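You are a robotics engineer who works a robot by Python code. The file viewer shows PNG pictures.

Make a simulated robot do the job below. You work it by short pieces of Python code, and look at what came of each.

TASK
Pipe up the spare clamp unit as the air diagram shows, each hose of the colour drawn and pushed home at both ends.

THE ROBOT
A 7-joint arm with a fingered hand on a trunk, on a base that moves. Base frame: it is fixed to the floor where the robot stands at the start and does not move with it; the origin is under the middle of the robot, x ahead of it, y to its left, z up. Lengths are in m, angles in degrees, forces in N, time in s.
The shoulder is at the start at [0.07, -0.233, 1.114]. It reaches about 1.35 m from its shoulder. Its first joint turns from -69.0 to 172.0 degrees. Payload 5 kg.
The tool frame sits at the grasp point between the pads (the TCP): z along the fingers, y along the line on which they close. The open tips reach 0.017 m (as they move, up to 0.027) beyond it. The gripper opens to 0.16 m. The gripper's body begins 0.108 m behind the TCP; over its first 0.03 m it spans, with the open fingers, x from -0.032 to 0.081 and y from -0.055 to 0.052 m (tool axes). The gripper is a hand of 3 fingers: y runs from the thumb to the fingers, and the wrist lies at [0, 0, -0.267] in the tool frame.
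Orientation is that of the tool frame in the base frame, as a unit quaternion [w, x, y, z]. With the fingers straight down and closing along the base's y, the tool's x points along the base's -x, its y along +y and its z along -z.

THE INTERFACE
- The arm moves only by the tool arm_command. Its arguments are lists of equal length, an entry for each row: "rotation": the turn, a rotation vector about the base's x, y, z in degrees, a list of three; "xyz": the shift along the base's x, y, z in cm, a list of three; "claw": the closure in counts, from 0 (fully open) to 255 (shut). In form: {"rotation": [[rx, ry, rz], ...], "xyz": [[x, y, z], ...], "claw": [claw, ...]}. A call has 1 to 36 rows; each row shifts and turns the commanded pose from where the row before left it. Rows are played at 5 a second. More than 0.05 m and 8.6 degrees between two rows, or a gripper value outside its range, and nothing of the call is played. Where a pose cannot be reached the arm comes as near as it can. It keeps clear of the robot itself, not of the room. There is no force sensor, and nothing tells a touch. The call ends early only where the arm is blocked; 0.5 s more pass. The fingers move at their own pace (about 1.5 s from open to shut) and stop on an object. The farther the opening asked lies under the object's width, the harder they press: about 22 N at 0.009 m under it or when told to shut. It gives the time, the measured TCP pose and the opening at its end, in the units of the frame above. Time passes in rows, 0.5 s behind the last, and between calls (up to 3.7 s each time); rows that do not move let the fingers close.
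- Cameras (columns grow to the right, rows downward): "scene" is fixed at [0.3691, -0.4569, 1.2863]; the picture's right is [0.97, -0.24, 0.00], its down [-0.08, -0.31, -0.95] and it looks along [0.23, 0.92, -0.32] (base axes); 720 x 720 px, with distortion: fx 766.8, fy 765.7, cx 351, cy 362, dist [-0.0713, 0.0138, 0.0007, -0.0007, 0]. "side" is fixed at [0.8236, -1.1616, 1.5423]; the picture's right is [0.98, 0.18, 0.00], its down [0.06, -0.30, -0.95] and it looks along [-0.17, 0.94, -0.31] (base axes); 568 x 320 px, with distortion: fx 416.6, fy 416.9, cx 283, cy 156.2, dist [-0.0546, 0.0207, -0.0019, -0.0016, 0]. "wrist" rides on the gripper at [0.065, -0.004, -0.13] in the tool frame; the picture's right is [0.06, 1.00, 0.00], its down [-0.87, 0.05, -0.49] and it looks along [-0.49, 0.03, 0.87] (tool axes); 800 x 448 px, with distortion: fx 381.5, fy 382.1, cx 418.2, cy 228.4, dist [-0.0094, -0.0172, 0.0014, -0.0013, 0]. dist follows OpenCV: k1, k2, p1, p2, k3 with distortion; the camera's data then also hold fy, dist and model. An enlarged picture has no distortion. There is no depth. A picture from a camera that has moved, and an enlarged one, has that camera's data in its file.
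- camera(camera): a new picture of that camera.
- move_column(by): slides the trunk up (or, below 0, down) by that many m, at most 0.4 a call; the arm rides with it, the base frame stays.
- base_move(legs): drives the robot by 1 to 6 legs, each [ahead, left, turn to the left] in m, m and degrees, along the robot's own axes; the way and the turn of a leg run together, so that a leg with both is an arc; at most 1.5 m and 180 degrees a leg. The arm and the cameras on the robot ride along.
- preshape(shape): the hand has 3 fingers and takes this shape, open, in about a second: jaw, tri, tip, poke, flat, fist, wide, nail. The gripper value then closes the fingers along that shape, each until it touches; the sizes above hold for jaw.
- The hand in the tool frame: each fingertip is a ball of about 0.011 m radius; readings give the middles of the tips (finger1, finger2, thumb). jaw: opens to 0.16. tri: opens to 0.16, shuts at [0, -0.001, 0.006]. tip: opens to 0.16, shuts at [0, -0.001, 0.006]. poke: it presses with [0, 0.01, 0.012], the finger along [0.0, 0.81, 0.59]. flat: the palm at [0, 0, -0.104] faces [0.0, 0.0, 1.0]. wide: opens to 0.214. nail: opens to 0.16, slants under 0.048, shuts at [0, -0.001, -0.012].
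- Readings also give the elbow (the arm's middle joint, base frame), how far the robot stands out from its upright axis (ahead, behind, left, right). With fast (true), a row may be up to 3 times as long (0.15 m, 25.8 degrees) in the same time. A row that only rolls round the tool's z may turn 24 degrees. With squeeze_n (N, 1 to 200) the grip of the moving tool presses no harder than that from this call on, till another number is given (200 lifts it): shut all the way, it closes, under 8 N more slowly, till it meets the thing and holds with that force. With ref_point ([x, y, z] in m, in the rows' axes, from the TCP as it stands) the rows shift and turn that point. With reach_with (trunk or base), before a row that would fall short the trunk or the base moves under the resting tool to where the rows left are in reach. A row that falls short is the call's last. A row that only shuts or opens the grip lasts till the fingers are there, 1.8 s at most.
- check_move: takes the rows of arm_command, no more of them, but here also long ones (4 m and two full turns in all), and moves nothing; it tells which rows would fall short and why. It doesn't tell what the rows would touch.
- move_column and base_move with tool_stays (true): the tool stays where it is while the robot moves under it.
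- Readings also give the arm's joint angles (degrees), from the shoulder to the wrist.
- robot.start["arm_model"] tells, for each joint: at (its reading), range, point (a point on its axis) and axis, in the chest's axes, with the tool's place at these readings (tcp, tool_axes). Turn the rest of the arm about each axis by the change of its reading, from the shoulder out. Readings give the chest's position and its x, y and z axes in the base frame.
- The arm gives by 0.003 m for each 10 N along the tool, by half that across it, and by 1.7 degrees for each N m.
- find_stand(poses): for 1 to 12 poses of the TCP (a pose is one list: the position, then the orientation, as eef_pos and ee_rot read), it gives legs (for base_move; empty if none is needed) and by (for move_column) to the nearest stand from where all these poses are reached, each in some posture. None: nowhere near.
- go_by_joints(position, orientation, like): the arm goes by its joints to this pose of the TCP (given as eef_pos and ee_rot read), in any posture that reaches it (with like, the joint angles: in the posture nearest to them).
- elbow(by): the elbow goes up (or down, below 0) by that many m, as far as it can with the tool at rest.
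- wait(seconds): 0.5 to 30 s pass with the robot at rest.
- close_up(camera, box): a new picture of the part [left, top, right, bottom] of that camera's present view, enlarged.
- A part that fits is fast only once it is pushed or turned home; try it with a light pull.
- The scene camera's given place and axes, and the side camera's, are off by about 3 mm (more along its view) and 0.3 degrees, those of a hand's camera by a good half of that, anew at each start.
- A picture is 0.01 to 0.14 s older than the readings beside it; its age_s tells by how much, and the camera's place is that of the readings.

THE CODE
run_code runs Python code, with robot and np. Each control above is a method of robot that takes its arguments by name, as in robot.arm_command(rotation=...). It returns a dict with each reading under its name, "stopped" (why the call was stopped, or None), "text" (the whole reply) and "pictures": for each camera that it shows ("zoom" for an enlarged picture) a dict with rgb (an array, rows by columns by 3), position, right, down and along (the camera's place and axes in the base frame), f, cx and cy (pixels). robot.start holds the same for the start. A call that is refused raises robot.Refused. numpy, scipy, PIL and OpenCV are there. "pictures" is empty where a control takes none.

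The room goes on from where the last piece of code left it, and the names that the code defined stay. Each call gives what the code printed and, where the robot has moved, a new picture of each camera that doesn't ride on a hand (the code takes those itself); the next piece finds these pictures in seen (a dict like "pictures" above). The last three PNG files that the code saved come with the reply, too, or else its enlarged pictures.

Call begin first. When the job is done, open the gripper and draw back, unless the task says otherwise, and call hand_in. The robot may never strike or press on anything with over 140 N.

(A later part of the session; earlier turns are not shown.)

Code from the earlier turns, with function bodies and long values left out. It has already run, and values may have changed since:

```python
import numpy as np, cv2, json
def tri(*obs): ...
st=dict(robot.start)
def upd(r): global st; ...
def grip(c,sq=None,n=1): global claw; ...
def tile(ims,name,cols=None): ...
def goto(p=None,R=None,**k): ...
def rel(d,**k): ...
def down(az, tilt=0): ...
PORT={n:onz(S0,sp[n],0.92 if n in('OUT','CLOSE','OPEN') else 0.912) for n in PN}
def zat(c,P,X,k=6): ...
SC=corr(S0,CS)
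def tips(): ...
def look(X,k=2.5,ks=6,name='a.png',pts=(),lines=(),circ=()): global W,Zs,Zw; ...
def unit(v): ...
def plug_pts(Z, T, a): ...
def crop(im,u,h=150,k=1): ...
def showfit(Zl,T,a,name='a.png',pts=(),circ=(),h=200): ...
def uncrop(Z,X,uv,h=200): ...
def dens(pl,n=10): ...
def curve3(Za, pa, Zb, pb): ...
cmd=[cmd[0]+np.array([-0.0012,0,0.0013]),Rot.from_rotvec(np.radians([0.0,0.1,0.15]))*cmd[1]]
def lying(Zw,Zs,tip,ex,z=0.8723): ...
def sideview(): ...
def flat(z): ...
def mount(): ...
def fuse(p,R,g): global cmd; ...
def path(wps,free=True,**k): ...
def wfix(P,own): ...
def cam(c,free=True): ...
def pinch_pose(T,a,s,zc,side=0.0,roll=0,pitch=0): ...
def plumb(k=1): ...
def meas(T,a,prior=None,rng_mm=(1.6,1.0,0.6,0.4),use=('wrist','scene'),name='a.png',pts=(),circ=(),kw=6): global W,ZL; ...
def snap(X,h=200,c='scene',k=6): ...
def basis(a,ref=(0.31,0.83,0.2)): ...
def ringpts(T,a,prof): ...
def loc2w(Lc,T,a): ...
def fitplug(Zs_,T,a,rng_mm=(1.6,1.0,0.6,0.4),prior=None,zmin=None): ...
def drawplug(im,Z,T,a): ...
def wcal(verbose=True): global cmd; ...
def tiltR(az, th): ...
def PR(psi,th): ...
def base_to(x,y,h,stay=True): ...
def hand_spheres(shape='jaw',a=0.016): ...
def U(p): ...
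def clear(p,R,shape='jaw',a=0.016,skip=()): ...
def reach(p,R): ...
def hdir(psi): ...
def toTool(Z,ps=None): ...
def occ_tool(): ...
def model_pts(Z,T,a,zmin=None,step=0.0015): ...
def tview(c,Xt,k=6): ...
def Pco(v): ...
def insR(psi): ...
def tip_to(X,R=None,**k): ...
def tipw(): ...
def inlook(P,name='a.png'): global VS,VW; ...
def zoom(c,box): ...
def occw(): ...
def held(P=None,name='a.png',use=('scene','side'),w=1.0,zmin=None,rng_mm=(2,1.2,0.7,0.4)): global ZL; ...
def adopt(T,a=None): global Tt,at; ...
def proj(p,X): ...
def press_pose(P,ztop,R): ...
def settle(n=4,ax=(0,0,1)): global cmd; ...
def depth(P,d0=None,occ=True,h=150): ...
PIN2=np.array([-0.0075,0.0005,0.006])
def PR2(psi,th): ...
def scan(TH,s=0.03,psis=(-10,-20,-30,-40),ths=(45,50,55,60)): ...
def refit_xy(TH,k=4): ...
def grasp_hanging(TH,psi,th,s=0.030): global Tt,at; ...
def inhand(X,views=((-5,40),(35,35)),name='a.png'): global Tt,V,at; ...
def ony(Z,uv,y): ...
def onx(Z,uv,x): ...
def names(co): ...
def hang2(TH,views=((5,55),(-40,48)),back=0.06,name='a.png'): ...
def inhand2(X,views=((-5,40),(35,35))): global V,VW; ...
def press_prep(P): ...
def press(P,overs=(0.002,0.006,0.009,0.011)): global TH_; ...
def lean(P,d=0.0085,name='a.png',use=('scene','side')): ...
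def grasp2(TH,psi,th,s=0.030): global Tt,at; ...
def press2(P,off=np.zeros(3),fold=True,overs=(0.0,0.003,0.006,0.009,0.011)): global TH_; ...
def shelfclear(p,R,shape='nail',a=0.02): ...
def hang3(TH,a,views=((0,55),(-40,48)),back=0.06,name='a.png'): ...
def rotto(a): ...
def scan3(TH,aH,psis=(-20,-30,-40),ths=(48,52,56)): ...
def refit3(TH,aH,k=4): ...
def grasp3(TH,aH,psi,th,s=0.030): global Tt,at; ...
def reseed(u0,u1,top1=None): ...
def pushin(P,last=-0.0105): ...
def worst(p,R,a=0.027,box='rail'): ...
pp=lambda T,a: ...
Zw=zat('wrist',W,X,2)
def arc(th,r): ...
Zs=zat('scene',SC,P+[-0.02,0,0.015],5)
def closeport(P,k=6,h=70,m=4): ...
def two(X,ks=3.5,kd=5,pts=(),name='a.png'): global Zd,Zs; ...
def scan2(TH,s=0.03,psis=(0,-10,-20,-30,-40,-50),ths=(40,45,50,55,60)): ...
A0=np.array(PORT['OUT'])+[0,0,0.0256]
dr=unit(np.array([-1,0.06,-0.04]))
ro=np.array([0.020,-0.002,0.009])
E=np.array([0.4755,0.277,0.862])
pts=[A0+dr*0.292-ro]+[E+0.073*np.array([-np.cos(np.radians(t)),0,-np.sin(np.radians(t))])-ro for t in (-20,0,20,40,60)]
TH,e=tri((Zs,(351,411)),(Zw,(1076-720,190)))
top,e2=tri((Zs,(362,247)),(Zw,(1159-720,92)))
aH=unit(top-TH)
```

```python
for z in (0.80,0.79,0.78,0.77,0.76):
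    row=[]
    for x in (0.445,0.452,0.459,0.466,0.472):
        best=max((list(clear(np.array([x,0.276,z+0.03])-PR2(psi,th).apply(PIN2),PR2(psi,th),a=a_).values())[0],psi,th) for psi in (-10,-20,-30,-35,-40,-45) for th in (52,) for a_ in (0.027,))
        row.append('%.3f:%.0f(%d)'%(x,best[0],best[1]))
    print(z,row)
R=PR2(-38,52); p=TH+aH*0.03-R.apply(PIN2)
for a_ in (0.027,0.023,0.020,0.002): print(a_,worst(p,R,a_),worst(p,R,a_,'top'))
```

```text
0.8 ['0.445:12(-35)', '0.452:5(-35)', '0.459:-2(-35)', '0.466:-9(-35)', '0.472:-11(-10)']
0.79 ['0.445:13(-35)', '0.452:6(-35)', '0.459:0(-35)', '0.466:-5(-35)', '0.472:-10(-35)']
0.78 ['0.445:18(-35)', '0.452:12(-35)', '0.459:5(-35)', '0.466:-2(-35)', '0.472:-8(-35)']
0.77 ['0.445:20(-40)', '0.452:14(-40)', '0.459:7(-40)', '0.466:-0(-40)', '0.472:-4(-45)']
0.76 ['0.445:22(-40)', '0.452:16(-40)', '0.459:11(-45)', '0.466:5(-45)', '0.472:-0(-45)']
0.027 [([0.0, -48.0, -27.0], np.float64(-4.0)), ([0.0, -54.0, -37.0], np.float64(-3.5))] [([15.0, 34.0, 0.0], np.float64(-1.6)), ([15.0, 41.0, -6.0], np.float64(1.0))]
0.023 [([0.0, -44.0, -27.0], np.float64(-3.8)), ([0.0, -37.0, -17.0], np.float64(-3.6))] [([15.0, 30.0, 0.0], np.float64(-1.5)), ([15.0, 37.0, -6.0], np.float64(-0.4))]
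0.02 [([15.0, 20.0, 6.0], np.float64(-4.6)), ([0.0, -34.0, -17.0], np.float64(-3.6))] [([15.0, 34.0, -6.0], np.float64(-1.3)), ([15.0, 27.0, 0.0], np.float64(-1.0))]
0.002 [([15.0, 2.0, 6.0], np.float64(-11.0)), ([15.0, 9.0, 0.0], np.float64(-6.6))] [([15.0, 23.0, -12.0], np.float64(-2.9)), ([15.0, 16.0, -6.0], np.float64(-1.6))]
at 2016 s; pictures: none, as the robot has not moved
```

```python
P=np.array(PORT['P'])
for s_ in (0.030,0.027,0.024):
  for th in (52,58,64,70):
    best=max((min(list(clear(TH+aH*s_-PR2(psi,th).apply(PIN2),PR2(psi,th),a=a_).values())[0] for a_ in (0.024,0.018)),psi) for psi in (-20,-25,-30,-35,-40,-45))
    R=PR2(best[1],th); p=TH+aH*s_-R.apply(PIN2); cl=list(clear(p,R,a=0.002).items())[0]
    ins=[(psi,list(clear(P+[0,0,s_-0.007]-PR2(psi,th).apply(PIN2),PR2(psi,th),a=0.008).items())[0]) for psi in (-15,5)]
    print(s_,th,'open',best,'closed',cl,'ins',ins)
print(aH)
```

```text
0.03 52 open (np.float64(-5.5), -40) closed ('rail', np.float64(-11.0)) ins [(-15, ('manifold', np.float64(10.1))), (5, ('manifold', np.float64(10.1)))]
0.03 58 open (np.float64(-3.0), -40) closed ('rail', np.float64(-10.2)) ins [(-15, ('manifold', np.float64(9.8))), (5, ('manifold', np.float64(9.8)))]
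0.03 64 open (np.float64(-1.1), -40) closed ('rail', np.float64(-8.8)) ins [(-15, ('manifold', np.float64(9.6))), (5, ('manifold', np.float64(9.6)))]
0.03 70 open (np.float64(0.8), -40) closed ('rail', np.float64(-7.4)) ins [(-15, ('manifold', np.float64(9.4))), (5, ('manifold', np.float64(9.4)))]
0.027 52 open (np.float64(-4.7), -40) closed ('rail', np.float64(-11.0)) ins [(-15, ('manifold', np.float64(7.1))), (5, ('manifold', np.float64(7.1)))]
0.027 58 open (np.float64(-2.9), -40) closed ('rail', np.float64(-10.0)) ins [(-15, ('manifold', np.float64(6.8))), (5, ('manifold', np.float64(6.8)))]
0.027 64 open (np.float64(-1.0), -40) closed ('rail', np.float64(-8.7)) ins [(-15, ('manifold', np.float64(6.6))), (5, ('manifold', np.float64(6.6)))]
0.027 70 open (np.float64(1.9), -45) closed ('rail', np.float64(-7.4)) ins [(-15, ('manifold', np.float64(6.4))), (5, ('manifold', np.float64(6.4)))]
0.024 52 open (np.float64(-4.5), -40) closed ('rail', np.float64(-8.2)) ins [(-15, ('manifold', np.float64(4.1))), (5, ('manifold', np.float64(4.1)))]
0.024 58 open (np.float64(-2.7), -40) closed ('rail', np.float64(-9.1)) ins [(-15, ('manifold', np.float64(3.8))), (5, ('manifold', np.float64(3.8)))]
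0.024 64 open (np.float64(0.2), -45) closed ('rail', np.float64(-8.5)) ins [(-15, ('manifold', np.float64(3.6))), (5, ('manifold', np.float64(3.6)))]
0.024 70 open (np.float64(2.1), -45) closed ('rail', np.float64(-7.2)) ins [(-15, ('manifold', np.float64(3.4))), (5, ('manifold', np.float64(3.4)))]
[ 0.0602 -0.1308  0.9896]
at 2016 s; pictures: none, as the robot has not moved
```

```python
Cb=TH+aH*0.0245; print(Cb)
for az in (0,-15,15):
    for tl in (60,70,80):
        R=down(az,tl); p=Cb-R.apply([0,0,-0.008]); print(az,tl,clear(p,R,'nail',a=0.024),reach(p,R))
```

```text
[0.4669 0.2731 0.8081]
0 60 {'rail': np.float64(1.3), 'top': np.float64(15.5), 'plate': np.float64(47.0)} True
0 70 {'rail': np.float64(3.9), 'top': np.float64(17.6), 'plate': np.float64(48.8)} True
0 80 {'rail': np.float64(6.5), 'top': np.float64(19.6), 'plate': np.float64(51.0)} False
-15 60 {'rail': np.float64(1.4), 'top': np.float64(15.7), 'plate': np.float64(52.1)} True
-15 70 {'rail': np.float64(3.4), 'top': np.float64(21.0), 'plate': np.float64(53.9)} False
-15 80 {'rail': np.float64(5.3), 'top': np.float64(22.3), 'plate': np.float64(56.1)} False
15 60 {'rail': np.float64(-7.1), 'top': np.float64(6.9), 'plate': np.float64(38.0)} True
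15 70 {'rail': np.float64(-4.0), 'top': np.float64(11.6), 'plate': np.float64(40.8)} False
15 80 {'rail': np.float64(-1.0), 'top': np.float64(14.9), 'plate': np.float64(43.9)} False
at 2016 s; pictures: scene, side
```

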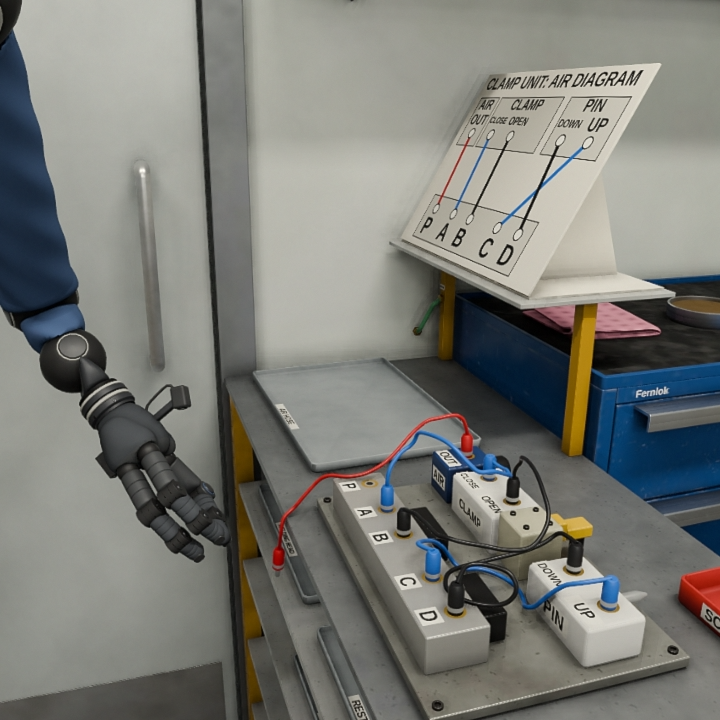

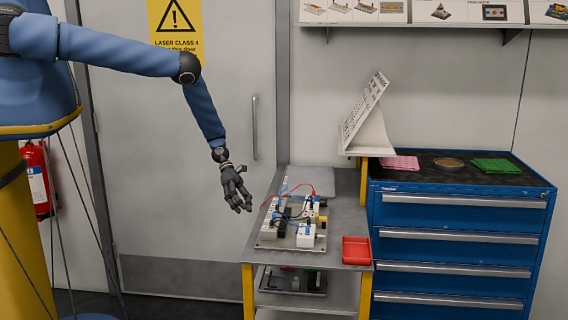

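```python
goto([0.385,0.29,0.85],step=0.012); upd(robot.preshape(shape='nail')); grip(215)
R=down(0,68); Cb=TH+aH*0.027; p=Cb-R.apply([0,0,-0.010]); print(clear(p,R,'nail',a=0.024))
goto(p+[-0.06,0,0.01],R,step=0.01,astep=4); goto(p+[-0.025,0,0],R,step=0.006); settle(2)
look(Cb,k=2.5,ks=6,pts=[Cb,TH],name='b.png')
goto(p+[-0.002,0,0],step=0.003,free=False)
look(Cb,k=2.5,ks=6,pts=[Cb,TH]); print(st['fingertips'])
```

```text
at [0.3856 0.2913 0.849 ] err mm [ 0.6  1.3 -1. ] deg [ 0. -0.  0.] q [  82  -18 -146   69  -84   -8  -52] w 0.0319
{'rail': np.float64(1.2), 'top': np.float64(14.7), 'plate': np.float64(45.8)}
CHECK: would fall short: row 8, 10 (row 8: joint 3, 5 at its end (1 is at the shoulder); short by 0.003 m and 4.0 degrees; another posture of the arm reaches the last pose; with reach_with the robot looks for a place from which the rows are in reach)
fingertips at the last pose, as now bent (base frame): [[0.411, 0.25, 0.835], [0.399, 0.251, 0.807], [0.404, 0.298, 0.822]]
Traceback (most recent call last):
  File "code307", line 3, in <module>
    goto(p+[-0.06,0,0.01],R,step=0.01,astep=4); goto(p+[-0.025,0,0],R,step=0.006); settle(2)
    ~~~~^^^^^^^^^^^^^^^^^^^^^^^^^^^^^^^^^^^^^^
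  File "code11", line 32, in goto
    def goto(p=None,R=None,**k): return path([(p,R)],**k)
                                        ~~~~^^^^^^^^^^^^^
  File "code35", line 13, in path
    r=_path(wps,**k)
  File "code12", line 14, in path
    print('CHECK:',c['text']); raise RuntimeError('unreachable')
                               ^^^^^^^^^^^^^^^^^^^^^^^^^^^^^^^^^
RuntimeError: unreachable
at 2021 s; pictures: scene, side
```

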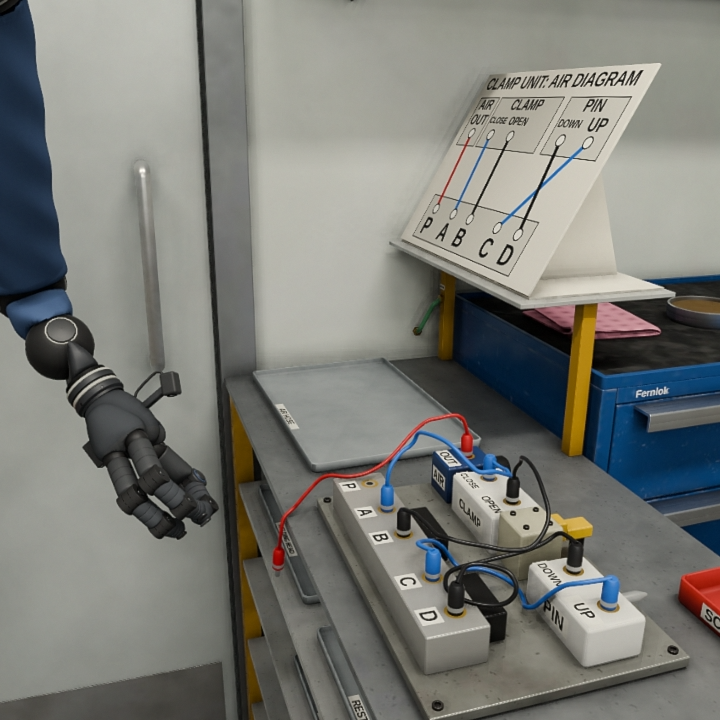

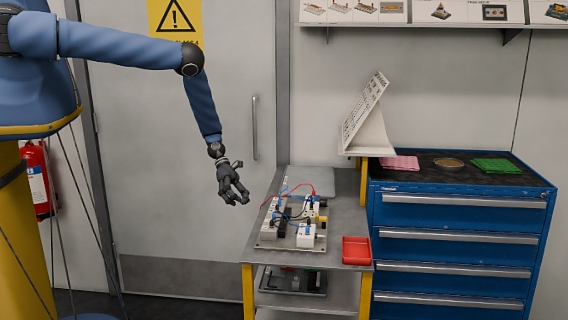

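```python
base_to(-0.41,0.10,20)
print([reach(p+np.array(d),R) for d in ([-0.06,0,0.01],[-0.025,0,0],[0,0,0])])
```

```text
base [-0.4072, 0.1006, 19.5] tool err [-1.8 -0.3 -0. ] q [  82.  -14. -147.   66.  -81.  -10.  -58.] elbow [0.184, 0.2267, 1.4152]
[True, True, True]
at 2023 s; pictures: scene, side
```

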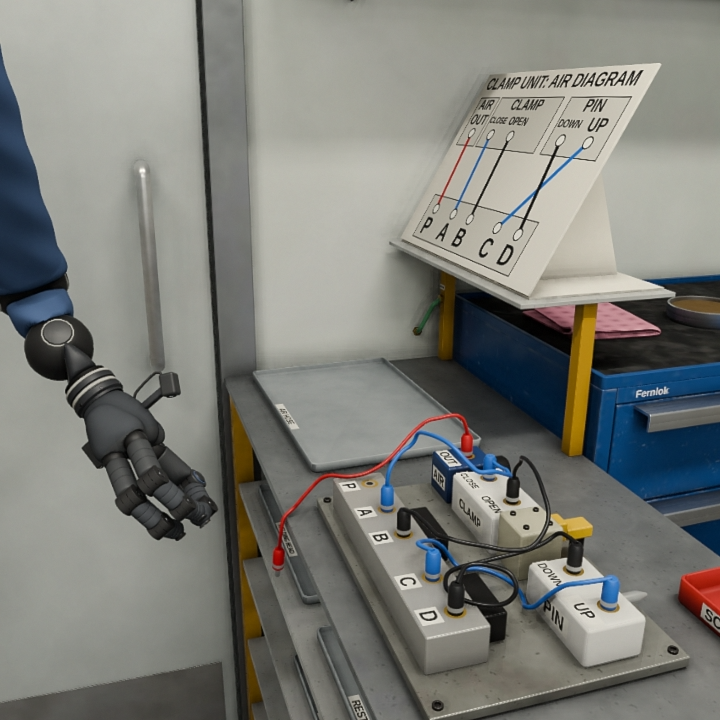

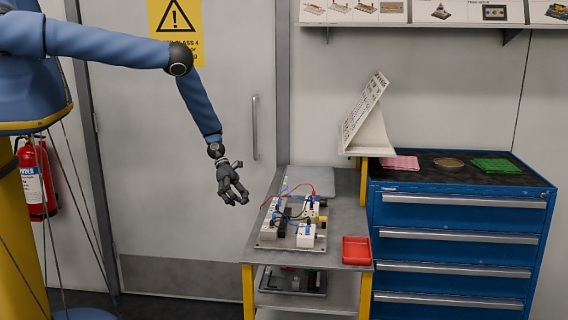

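```python
goto(p+[-0.06,0,0.01],R,step=0.01,astep=4); goto(p+[-0.025,0,0],R,step=0.006); settle(2)
look(Cb,k=2.5,ks=6,pts=[Cb,TH],name='b.png')
goto(p+[-0.002,0,0],step=0.003,free=False)
look(Cb,k=2.5,ks=6,pts=[Cb,TH]); print(st['fingertips'])
```

```text
at [0.417  0.2705 0.8164] err mm [ 0.7 -2.3 -0.4] deg [0.  0.4 0. ] q [  75   -2 -146   80  -78  -69  -42] w 0.0248
at [0.4511 0.2718 0.8067] err mm [-0.2 -1.  -0.1] deg [-0.   0.3 -0.2] q [  74    4 -141   78  -64  -73  -61] w 0.0248
settle [ 0.6 -0.8 -0.9] sd [0.3 0.6 0.4]
at [0.4746 0.2729 0.8061] err mm [ 0.3  0.1 -0.7] deg [-0.1  0.   0.1] q [  74    8 -138   78  -52  -74  -76] w 0.0248
[[0.0147, 0.0229, -0.011], [-0.0162, 0.0227, -0.0116], [-0.0001, -0.0239, -0.0132]]
at 2031 s; pictures: scene, side, b.png, a.png
```

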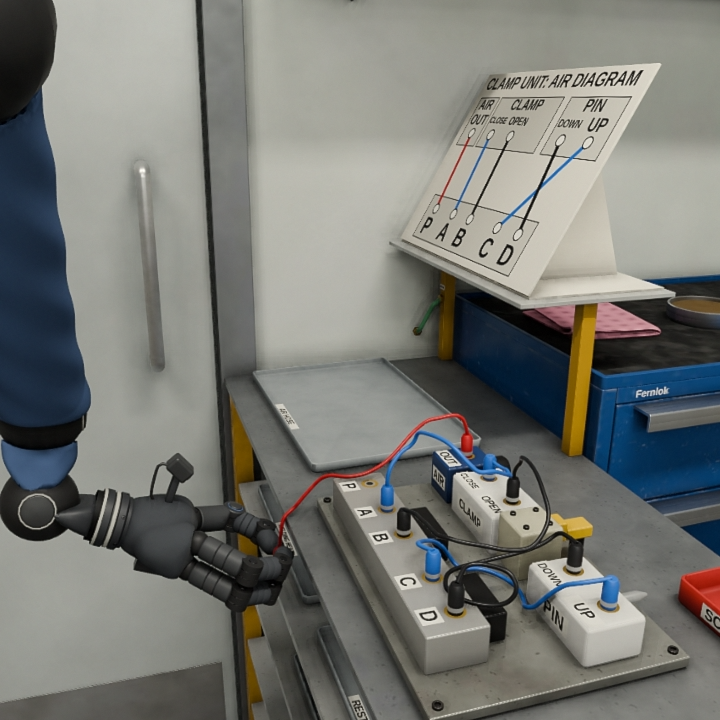

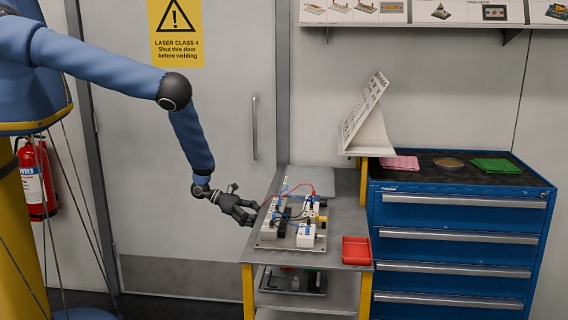

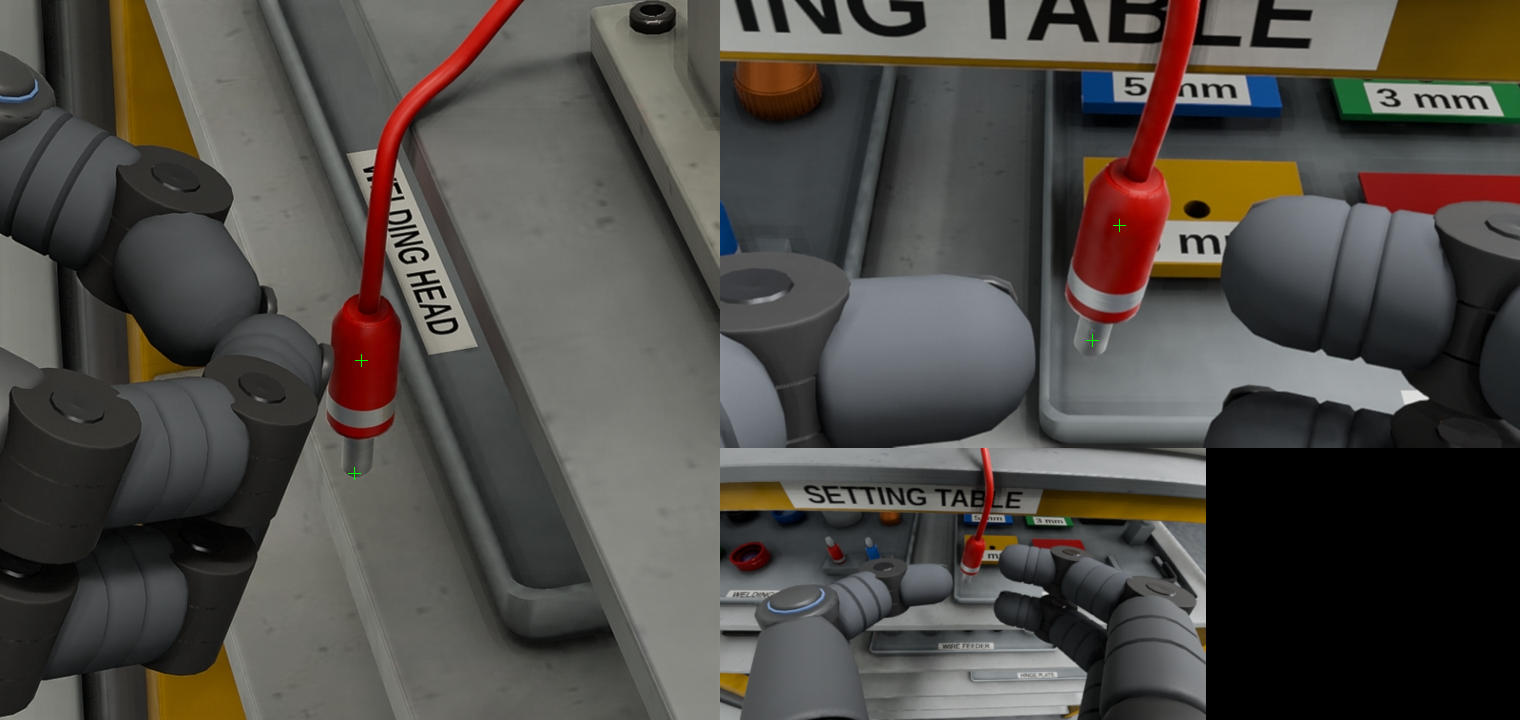

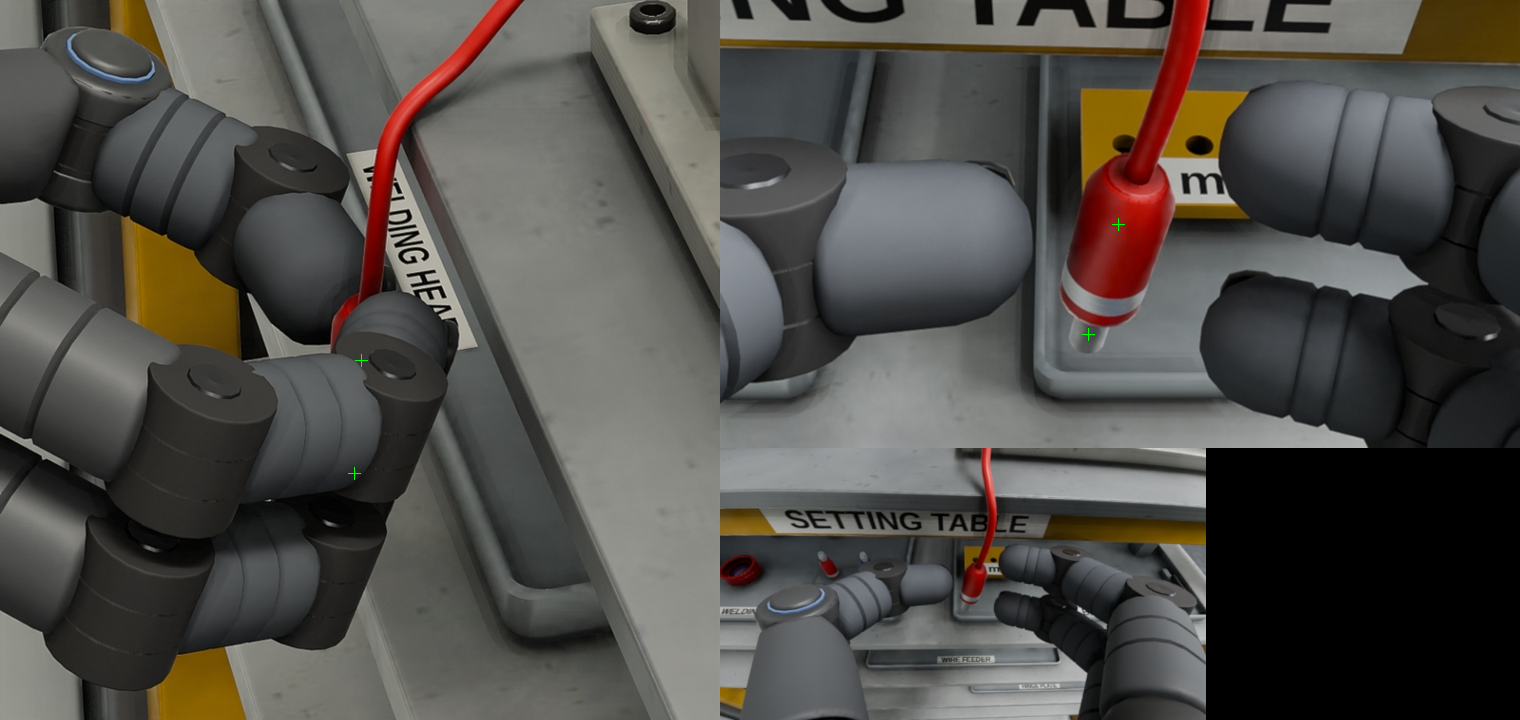

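```python
goto(p+[-0.0005,0,-0.001],step=0.002,free=False)
grip(232,sq=5); grip(255,sq=6,n=3); print(st['fingertips']); grip(255,sq=14,n=3); print(st['fingertips'])
look(Cb,k=2.5,ks=6,name='b.png')
goto(p+[-0.025,0,0.005],step=0.004); print(st['fingertips'])
look(cmd[0],k=2.5,ks=6)
```

```text
at [0.4761 0.2732 0.8043] err mm [ 0.3  0.4 -1.5] deg [-0.   0.   0.1] q [  74    8 -138   78  -52  -74  -76] w 0.0248
[[0.0148, 0.0141, -0.012], [-0.0151, 0.013, -0.0116], [0.0003, -0.015, -0.014]]
[[0.0158, 0.0129, -0.012], [-0.0151, 0.013, -0.0116], [0.0003, -0.015, -0.014]]
at [0.45   0.2733 0.811 ] err mm [-1.3  0.5 -0.8] deg [-0.1 -0.1  0.2] q [  72    9 -134   80  -56  -78  -75] w 0.0061
[[0.0158, 0.0129, -0.012], [-0.0151, 0.013, -0.0116], [0.0, -0.0143, -0.0141]]
at 2036 s; pictures: scene, side, b.png, a.png
```

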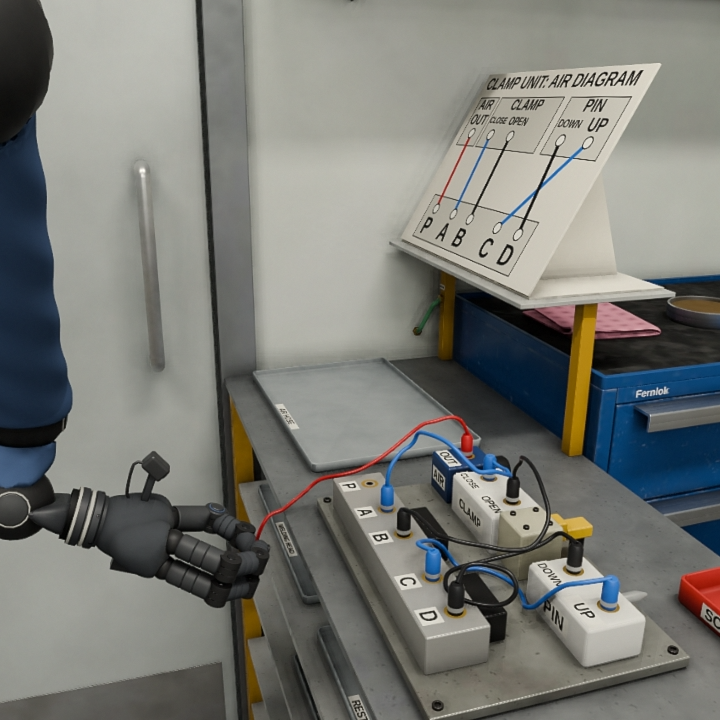

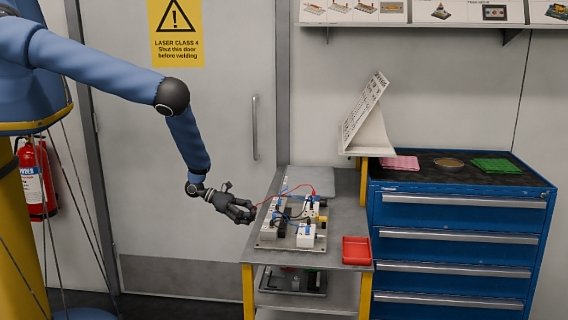

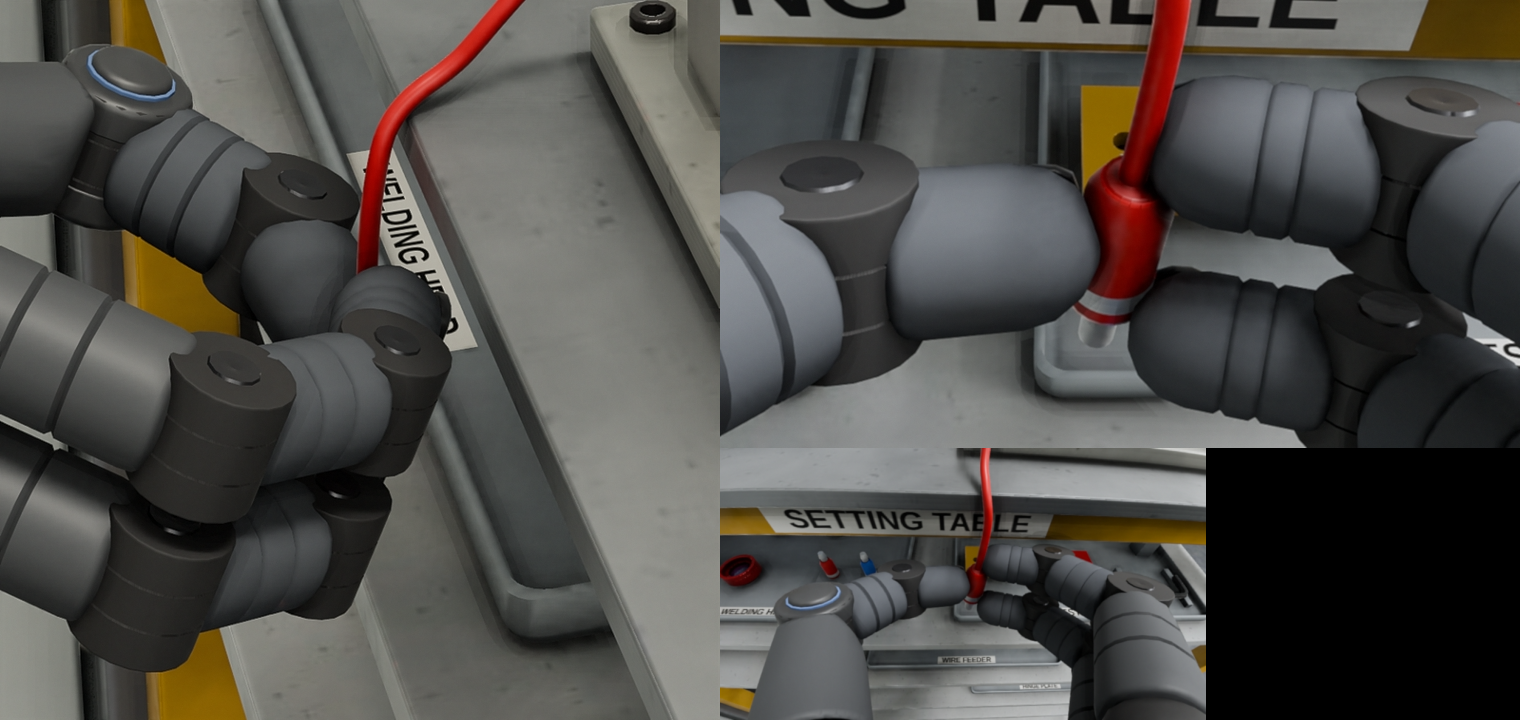

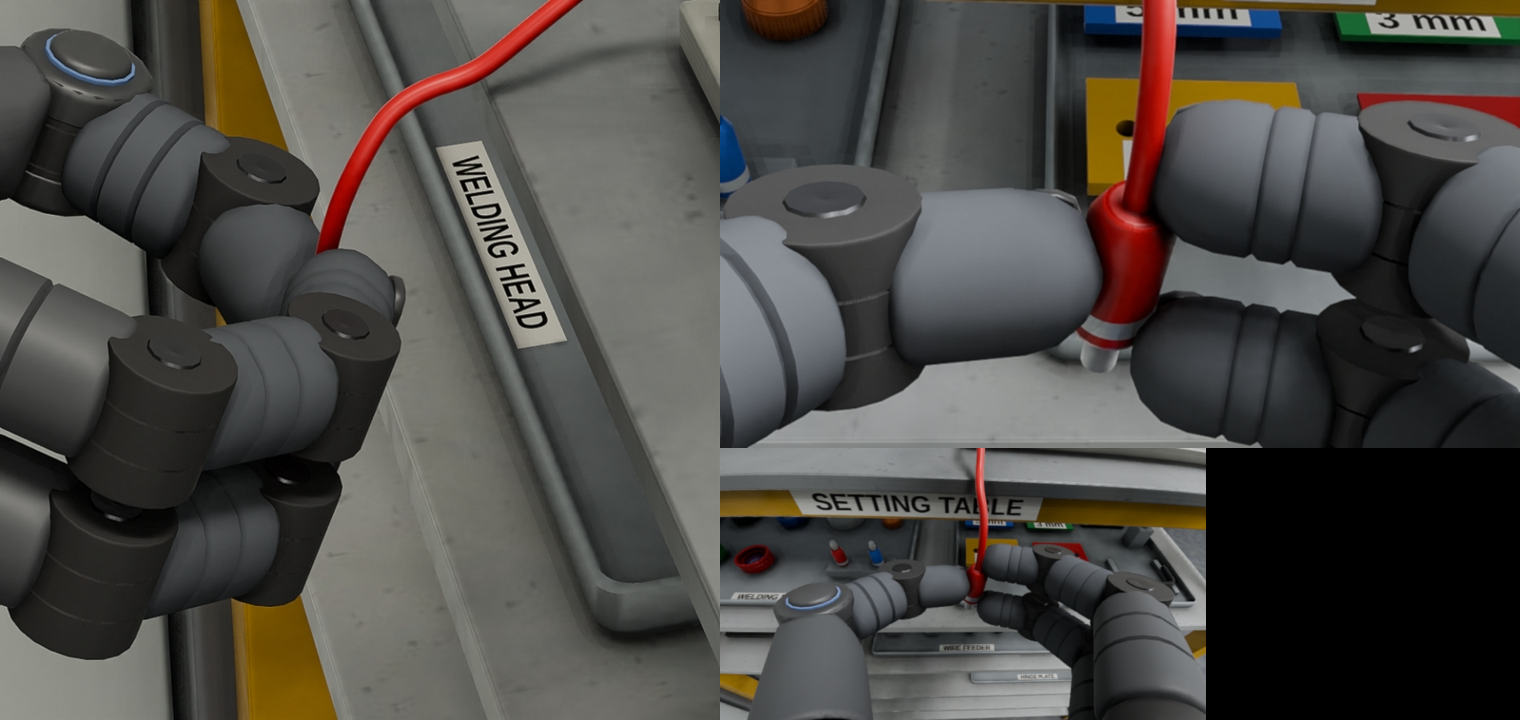

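```python
Tt=np.array([0.012,0,-0.014])   # plug rear in the tool frame
dr=unit(np.array([-np.cos(np.radians(12)),0.08,-np.sin(np.radians(12))]))
tip_to([0.435,0.277,0.84],down(0,50),step=0.006,astep=3); tip_to([0.42,0.278,0.865],down(0,25),step=0.006,astep=3); tip_to(A0+dr*0.278,down(-4,0),step=0.006,astep=3)
grip(255,sq=20,n=2)
tip_to(A0+dr*0.296,step=0.003); two(np.array([0.53,0.26,0.92]),ks=2.2,kd=5); print(st['fingertips'])
```

```text
at [0.4377 0.278  0.8212] err mm [-0.3  1.  -0.6] deg [ 0.3 -0.4 -0.4] q [  76   16 -127   88  -51  -63  -87] w 0.0061
at [0.4151 0.279  0.8482] err mm [0.1 1.  1. ] deg [0.  0.  0.4] q [  81   21 -119   89  -56  -33  -93] w 0.0056
at [0.3963 0.2789 0.8726] err mm [ 1.9 -0.7  0.3] deg [ 0.   0.2 -0.1] q [  81   22 -112   80  -64   -4  -98] w 0.0056
at [0.3768 0.2809 0.8685] err mm [-0.  -0.2 -0.1] deg [ 0.   0.1 -0.1] q [  81   22 -112   82  -64   -5  -96] w 0.0047
[[0.0158, 0.0129, -0.012], [-0.0151, 0.013, -0.0116], [0.0, -0.0143, -0.0141]]
at 2045 s; pictures: scene, side, a.png
```

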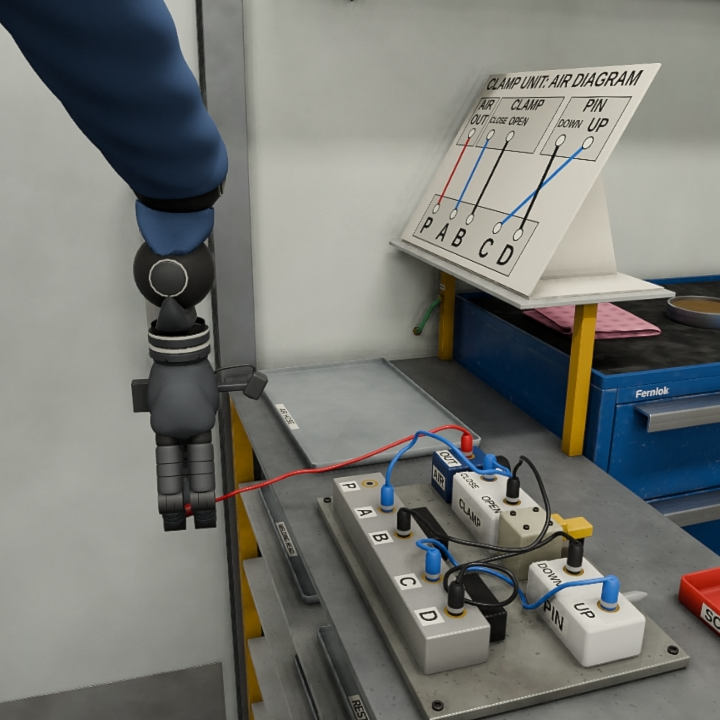

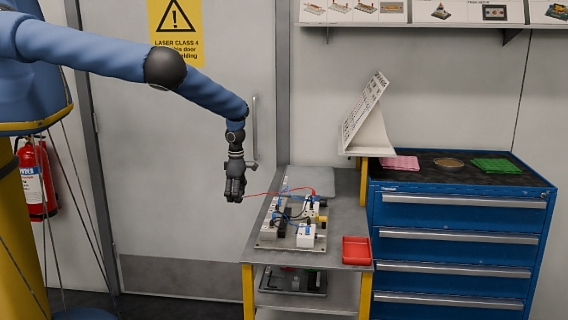

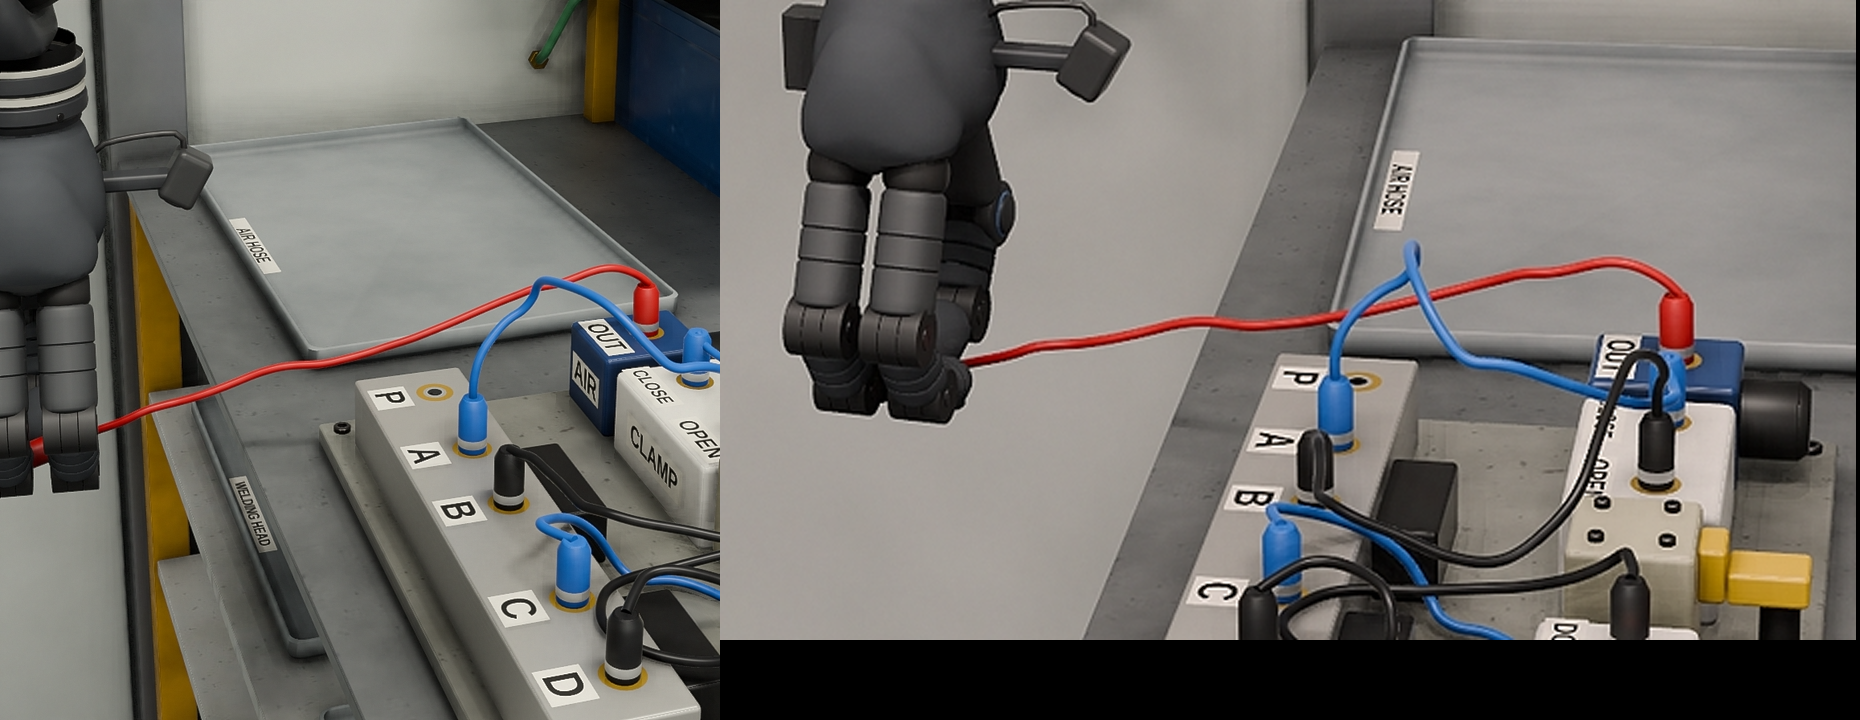

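```python
PO=np.array(PORT['OUT']); rows=[]
def snap():
    Z=zat('scene',SC,PO+[-0.02,0,0.025],6); W_=cam('wrist',free=False); X=cmd[0]+cmd[1].apply([0,0,-0.01]); Z2_=zat('wrist',W_,X,2.5)
    return np.vstack([crop(Z['rgb'],proj(Z,PO+[-0.018,0,0.025]),190),crop(Z2_['rgb'],proj(Z2_,X),190)])
rows.append(snap())
for L in (0.299,0.302,0.305):
    tip_to(A0+dr*L,step=0.0015,free=False); rows.append(snap()); print(st['fingertips'])
tile(rows,'a.png'); depth(PO);
```

```text
at [0.3748 0.2817 0.8678] err mm [ 0.9  0.4 -0.2] deg [ 0.   0.1 -0.1] q [  81   22 -112   82  -64   -5  -96] w 0.0047
[[0.0158, 0.0129, -0.012], [-0.0151, 0.013, -0.0116], [0.0, -0.0143, -0.0141]]
at [0.3729 0.282  0.8676] err mm [1.9 0.4 0.2] deg [ 0.   0.1 -0.1] q [  81   22 -112   82  -64   -6  -96] w 0.0047
[[0.0158, 0.0129, -0.012], [-0.0151, 0.013, -0.0116], [0.0, -0.0143, -0.0141]]
at [0.3697 0.2809 0.8663] err mm [ 1.7 -0.9 -0.4] deg [ 0.   0.1 -0.1] q [  81   22 -111   83  -64   -6  -96] w 0.0043
[[0.0153, 0.0126, -0.0117], [-0.0151, 0.013, -0.0116], [0.0, -0.0143, -0.0141]]
depth 13.6 (score 10.0)
at 2049 s; pictures: scene, side, a.png
```

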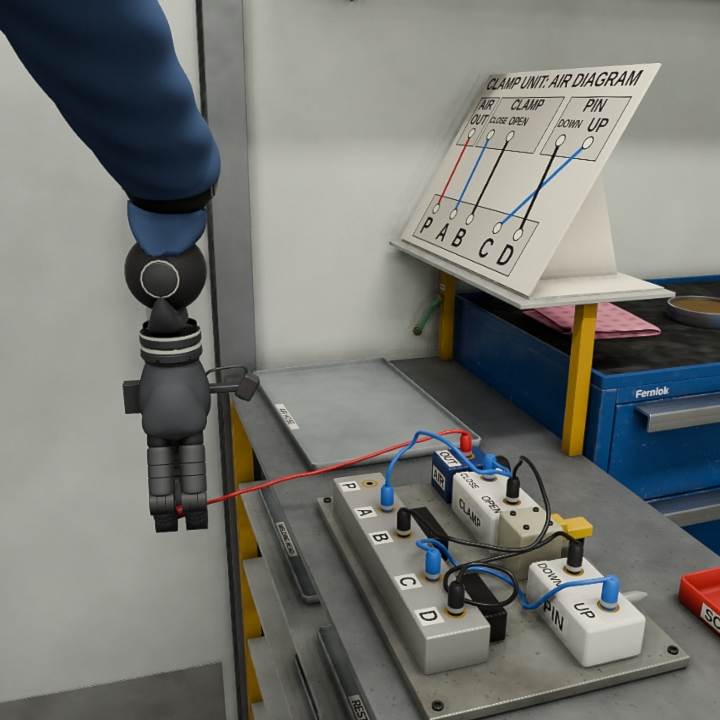

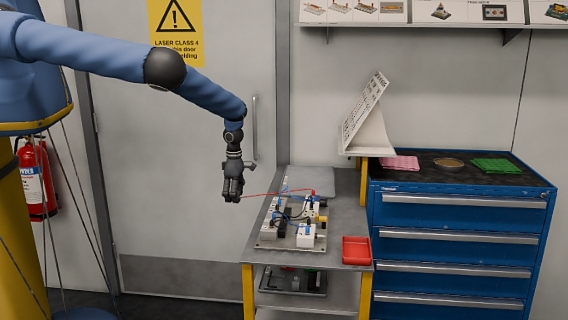

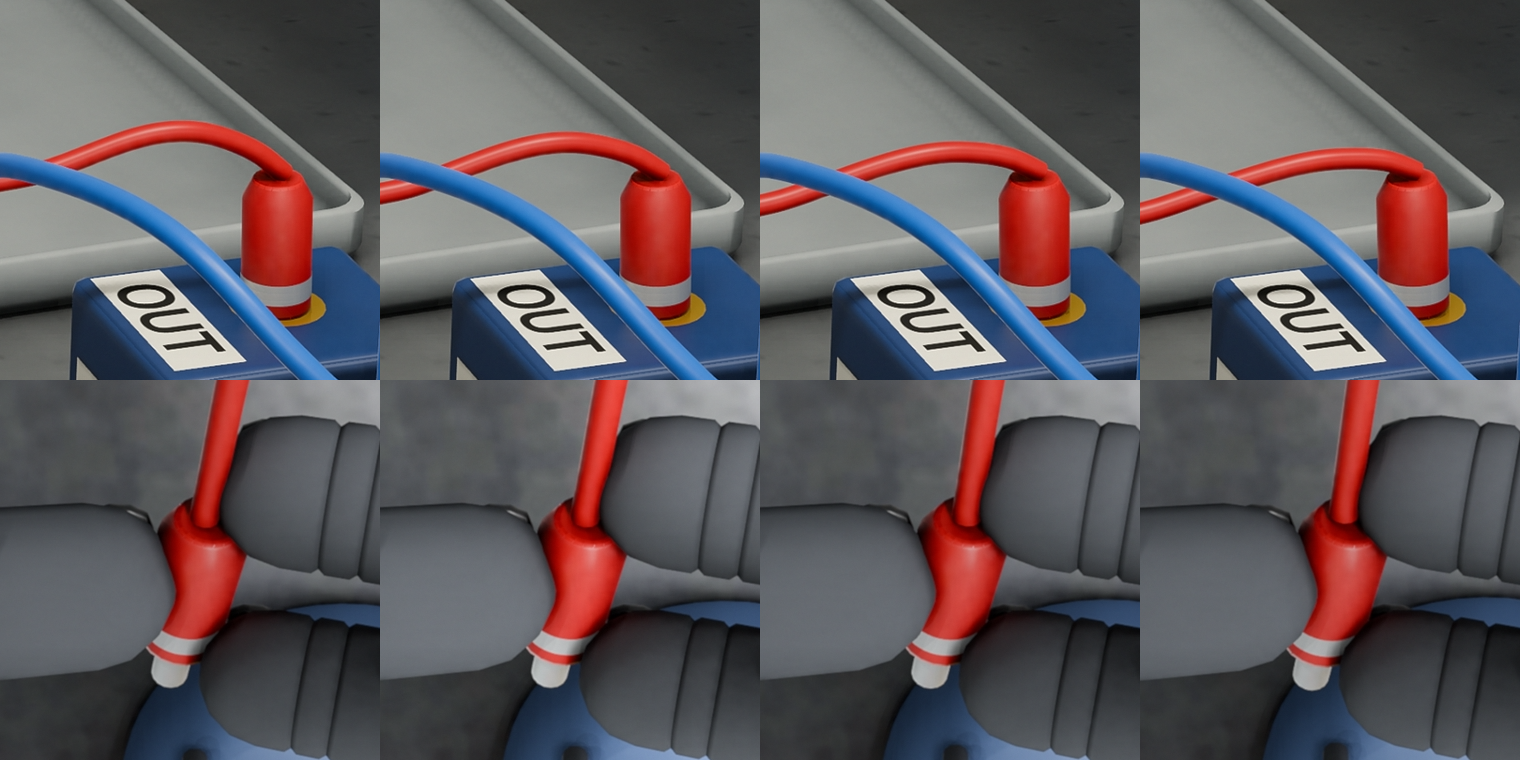

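```python
upd(robot.wait(seconds=3))
tip_to(A0+dr*0.288,step=0.003); grip(255,sq=8,n=2)
tip_to([0.415,0.279,0.855],down(0,20),step=0.005,astep=3); tip_to([0.437,0.279,0.828],down(0,50),step=0.005,astep=3)
two(np.array([0.53,0.27,0.88]),ks=2.2,kd=5,name='b.png')
for c in (245,235,212): grip(c)
upd(robot.wait(seconds=1)); rel([-0.045,0,0.005],step=0.006); upd(robot.wait(seconds=2)); two(np.array([0.53,0.27,0.88]),ks=2.2,kd=5); depth(PO);
```

```text
at [0.3842 0.28   0.871 ] err mm [-0.4 -0.4  0.7] deg [ 0.   0.1 -0.1] q [  81   22 -111   81  -64   -5  -97] w 0.0038
at [0.4096 0.2799 0.8371] err mm [ 1.1  0.9 -0.6] deg [-0.1 -0.1 -0. ] q [  80   21 -117   87  -57  -28  -95] w 0.0029
at [0.4406 0.2797 0.8098] err mm [ 0.6  0.7 -0. ] deg [-0.2  0.2  0.1] q [  75   16 -126   86  -49  -62  -90] w 0.0028
at [0.3959 0.2799 0.8148] err mm [ 0.7  0.7 -0. ] deg [-0.1  0.1  0. ] q [  72   17 -122   90  -57  -67  -84] w 0.0251
depth 13.4 (score 10.8)
at 2070 s; pictures: scene, side, b.png, a.png
```

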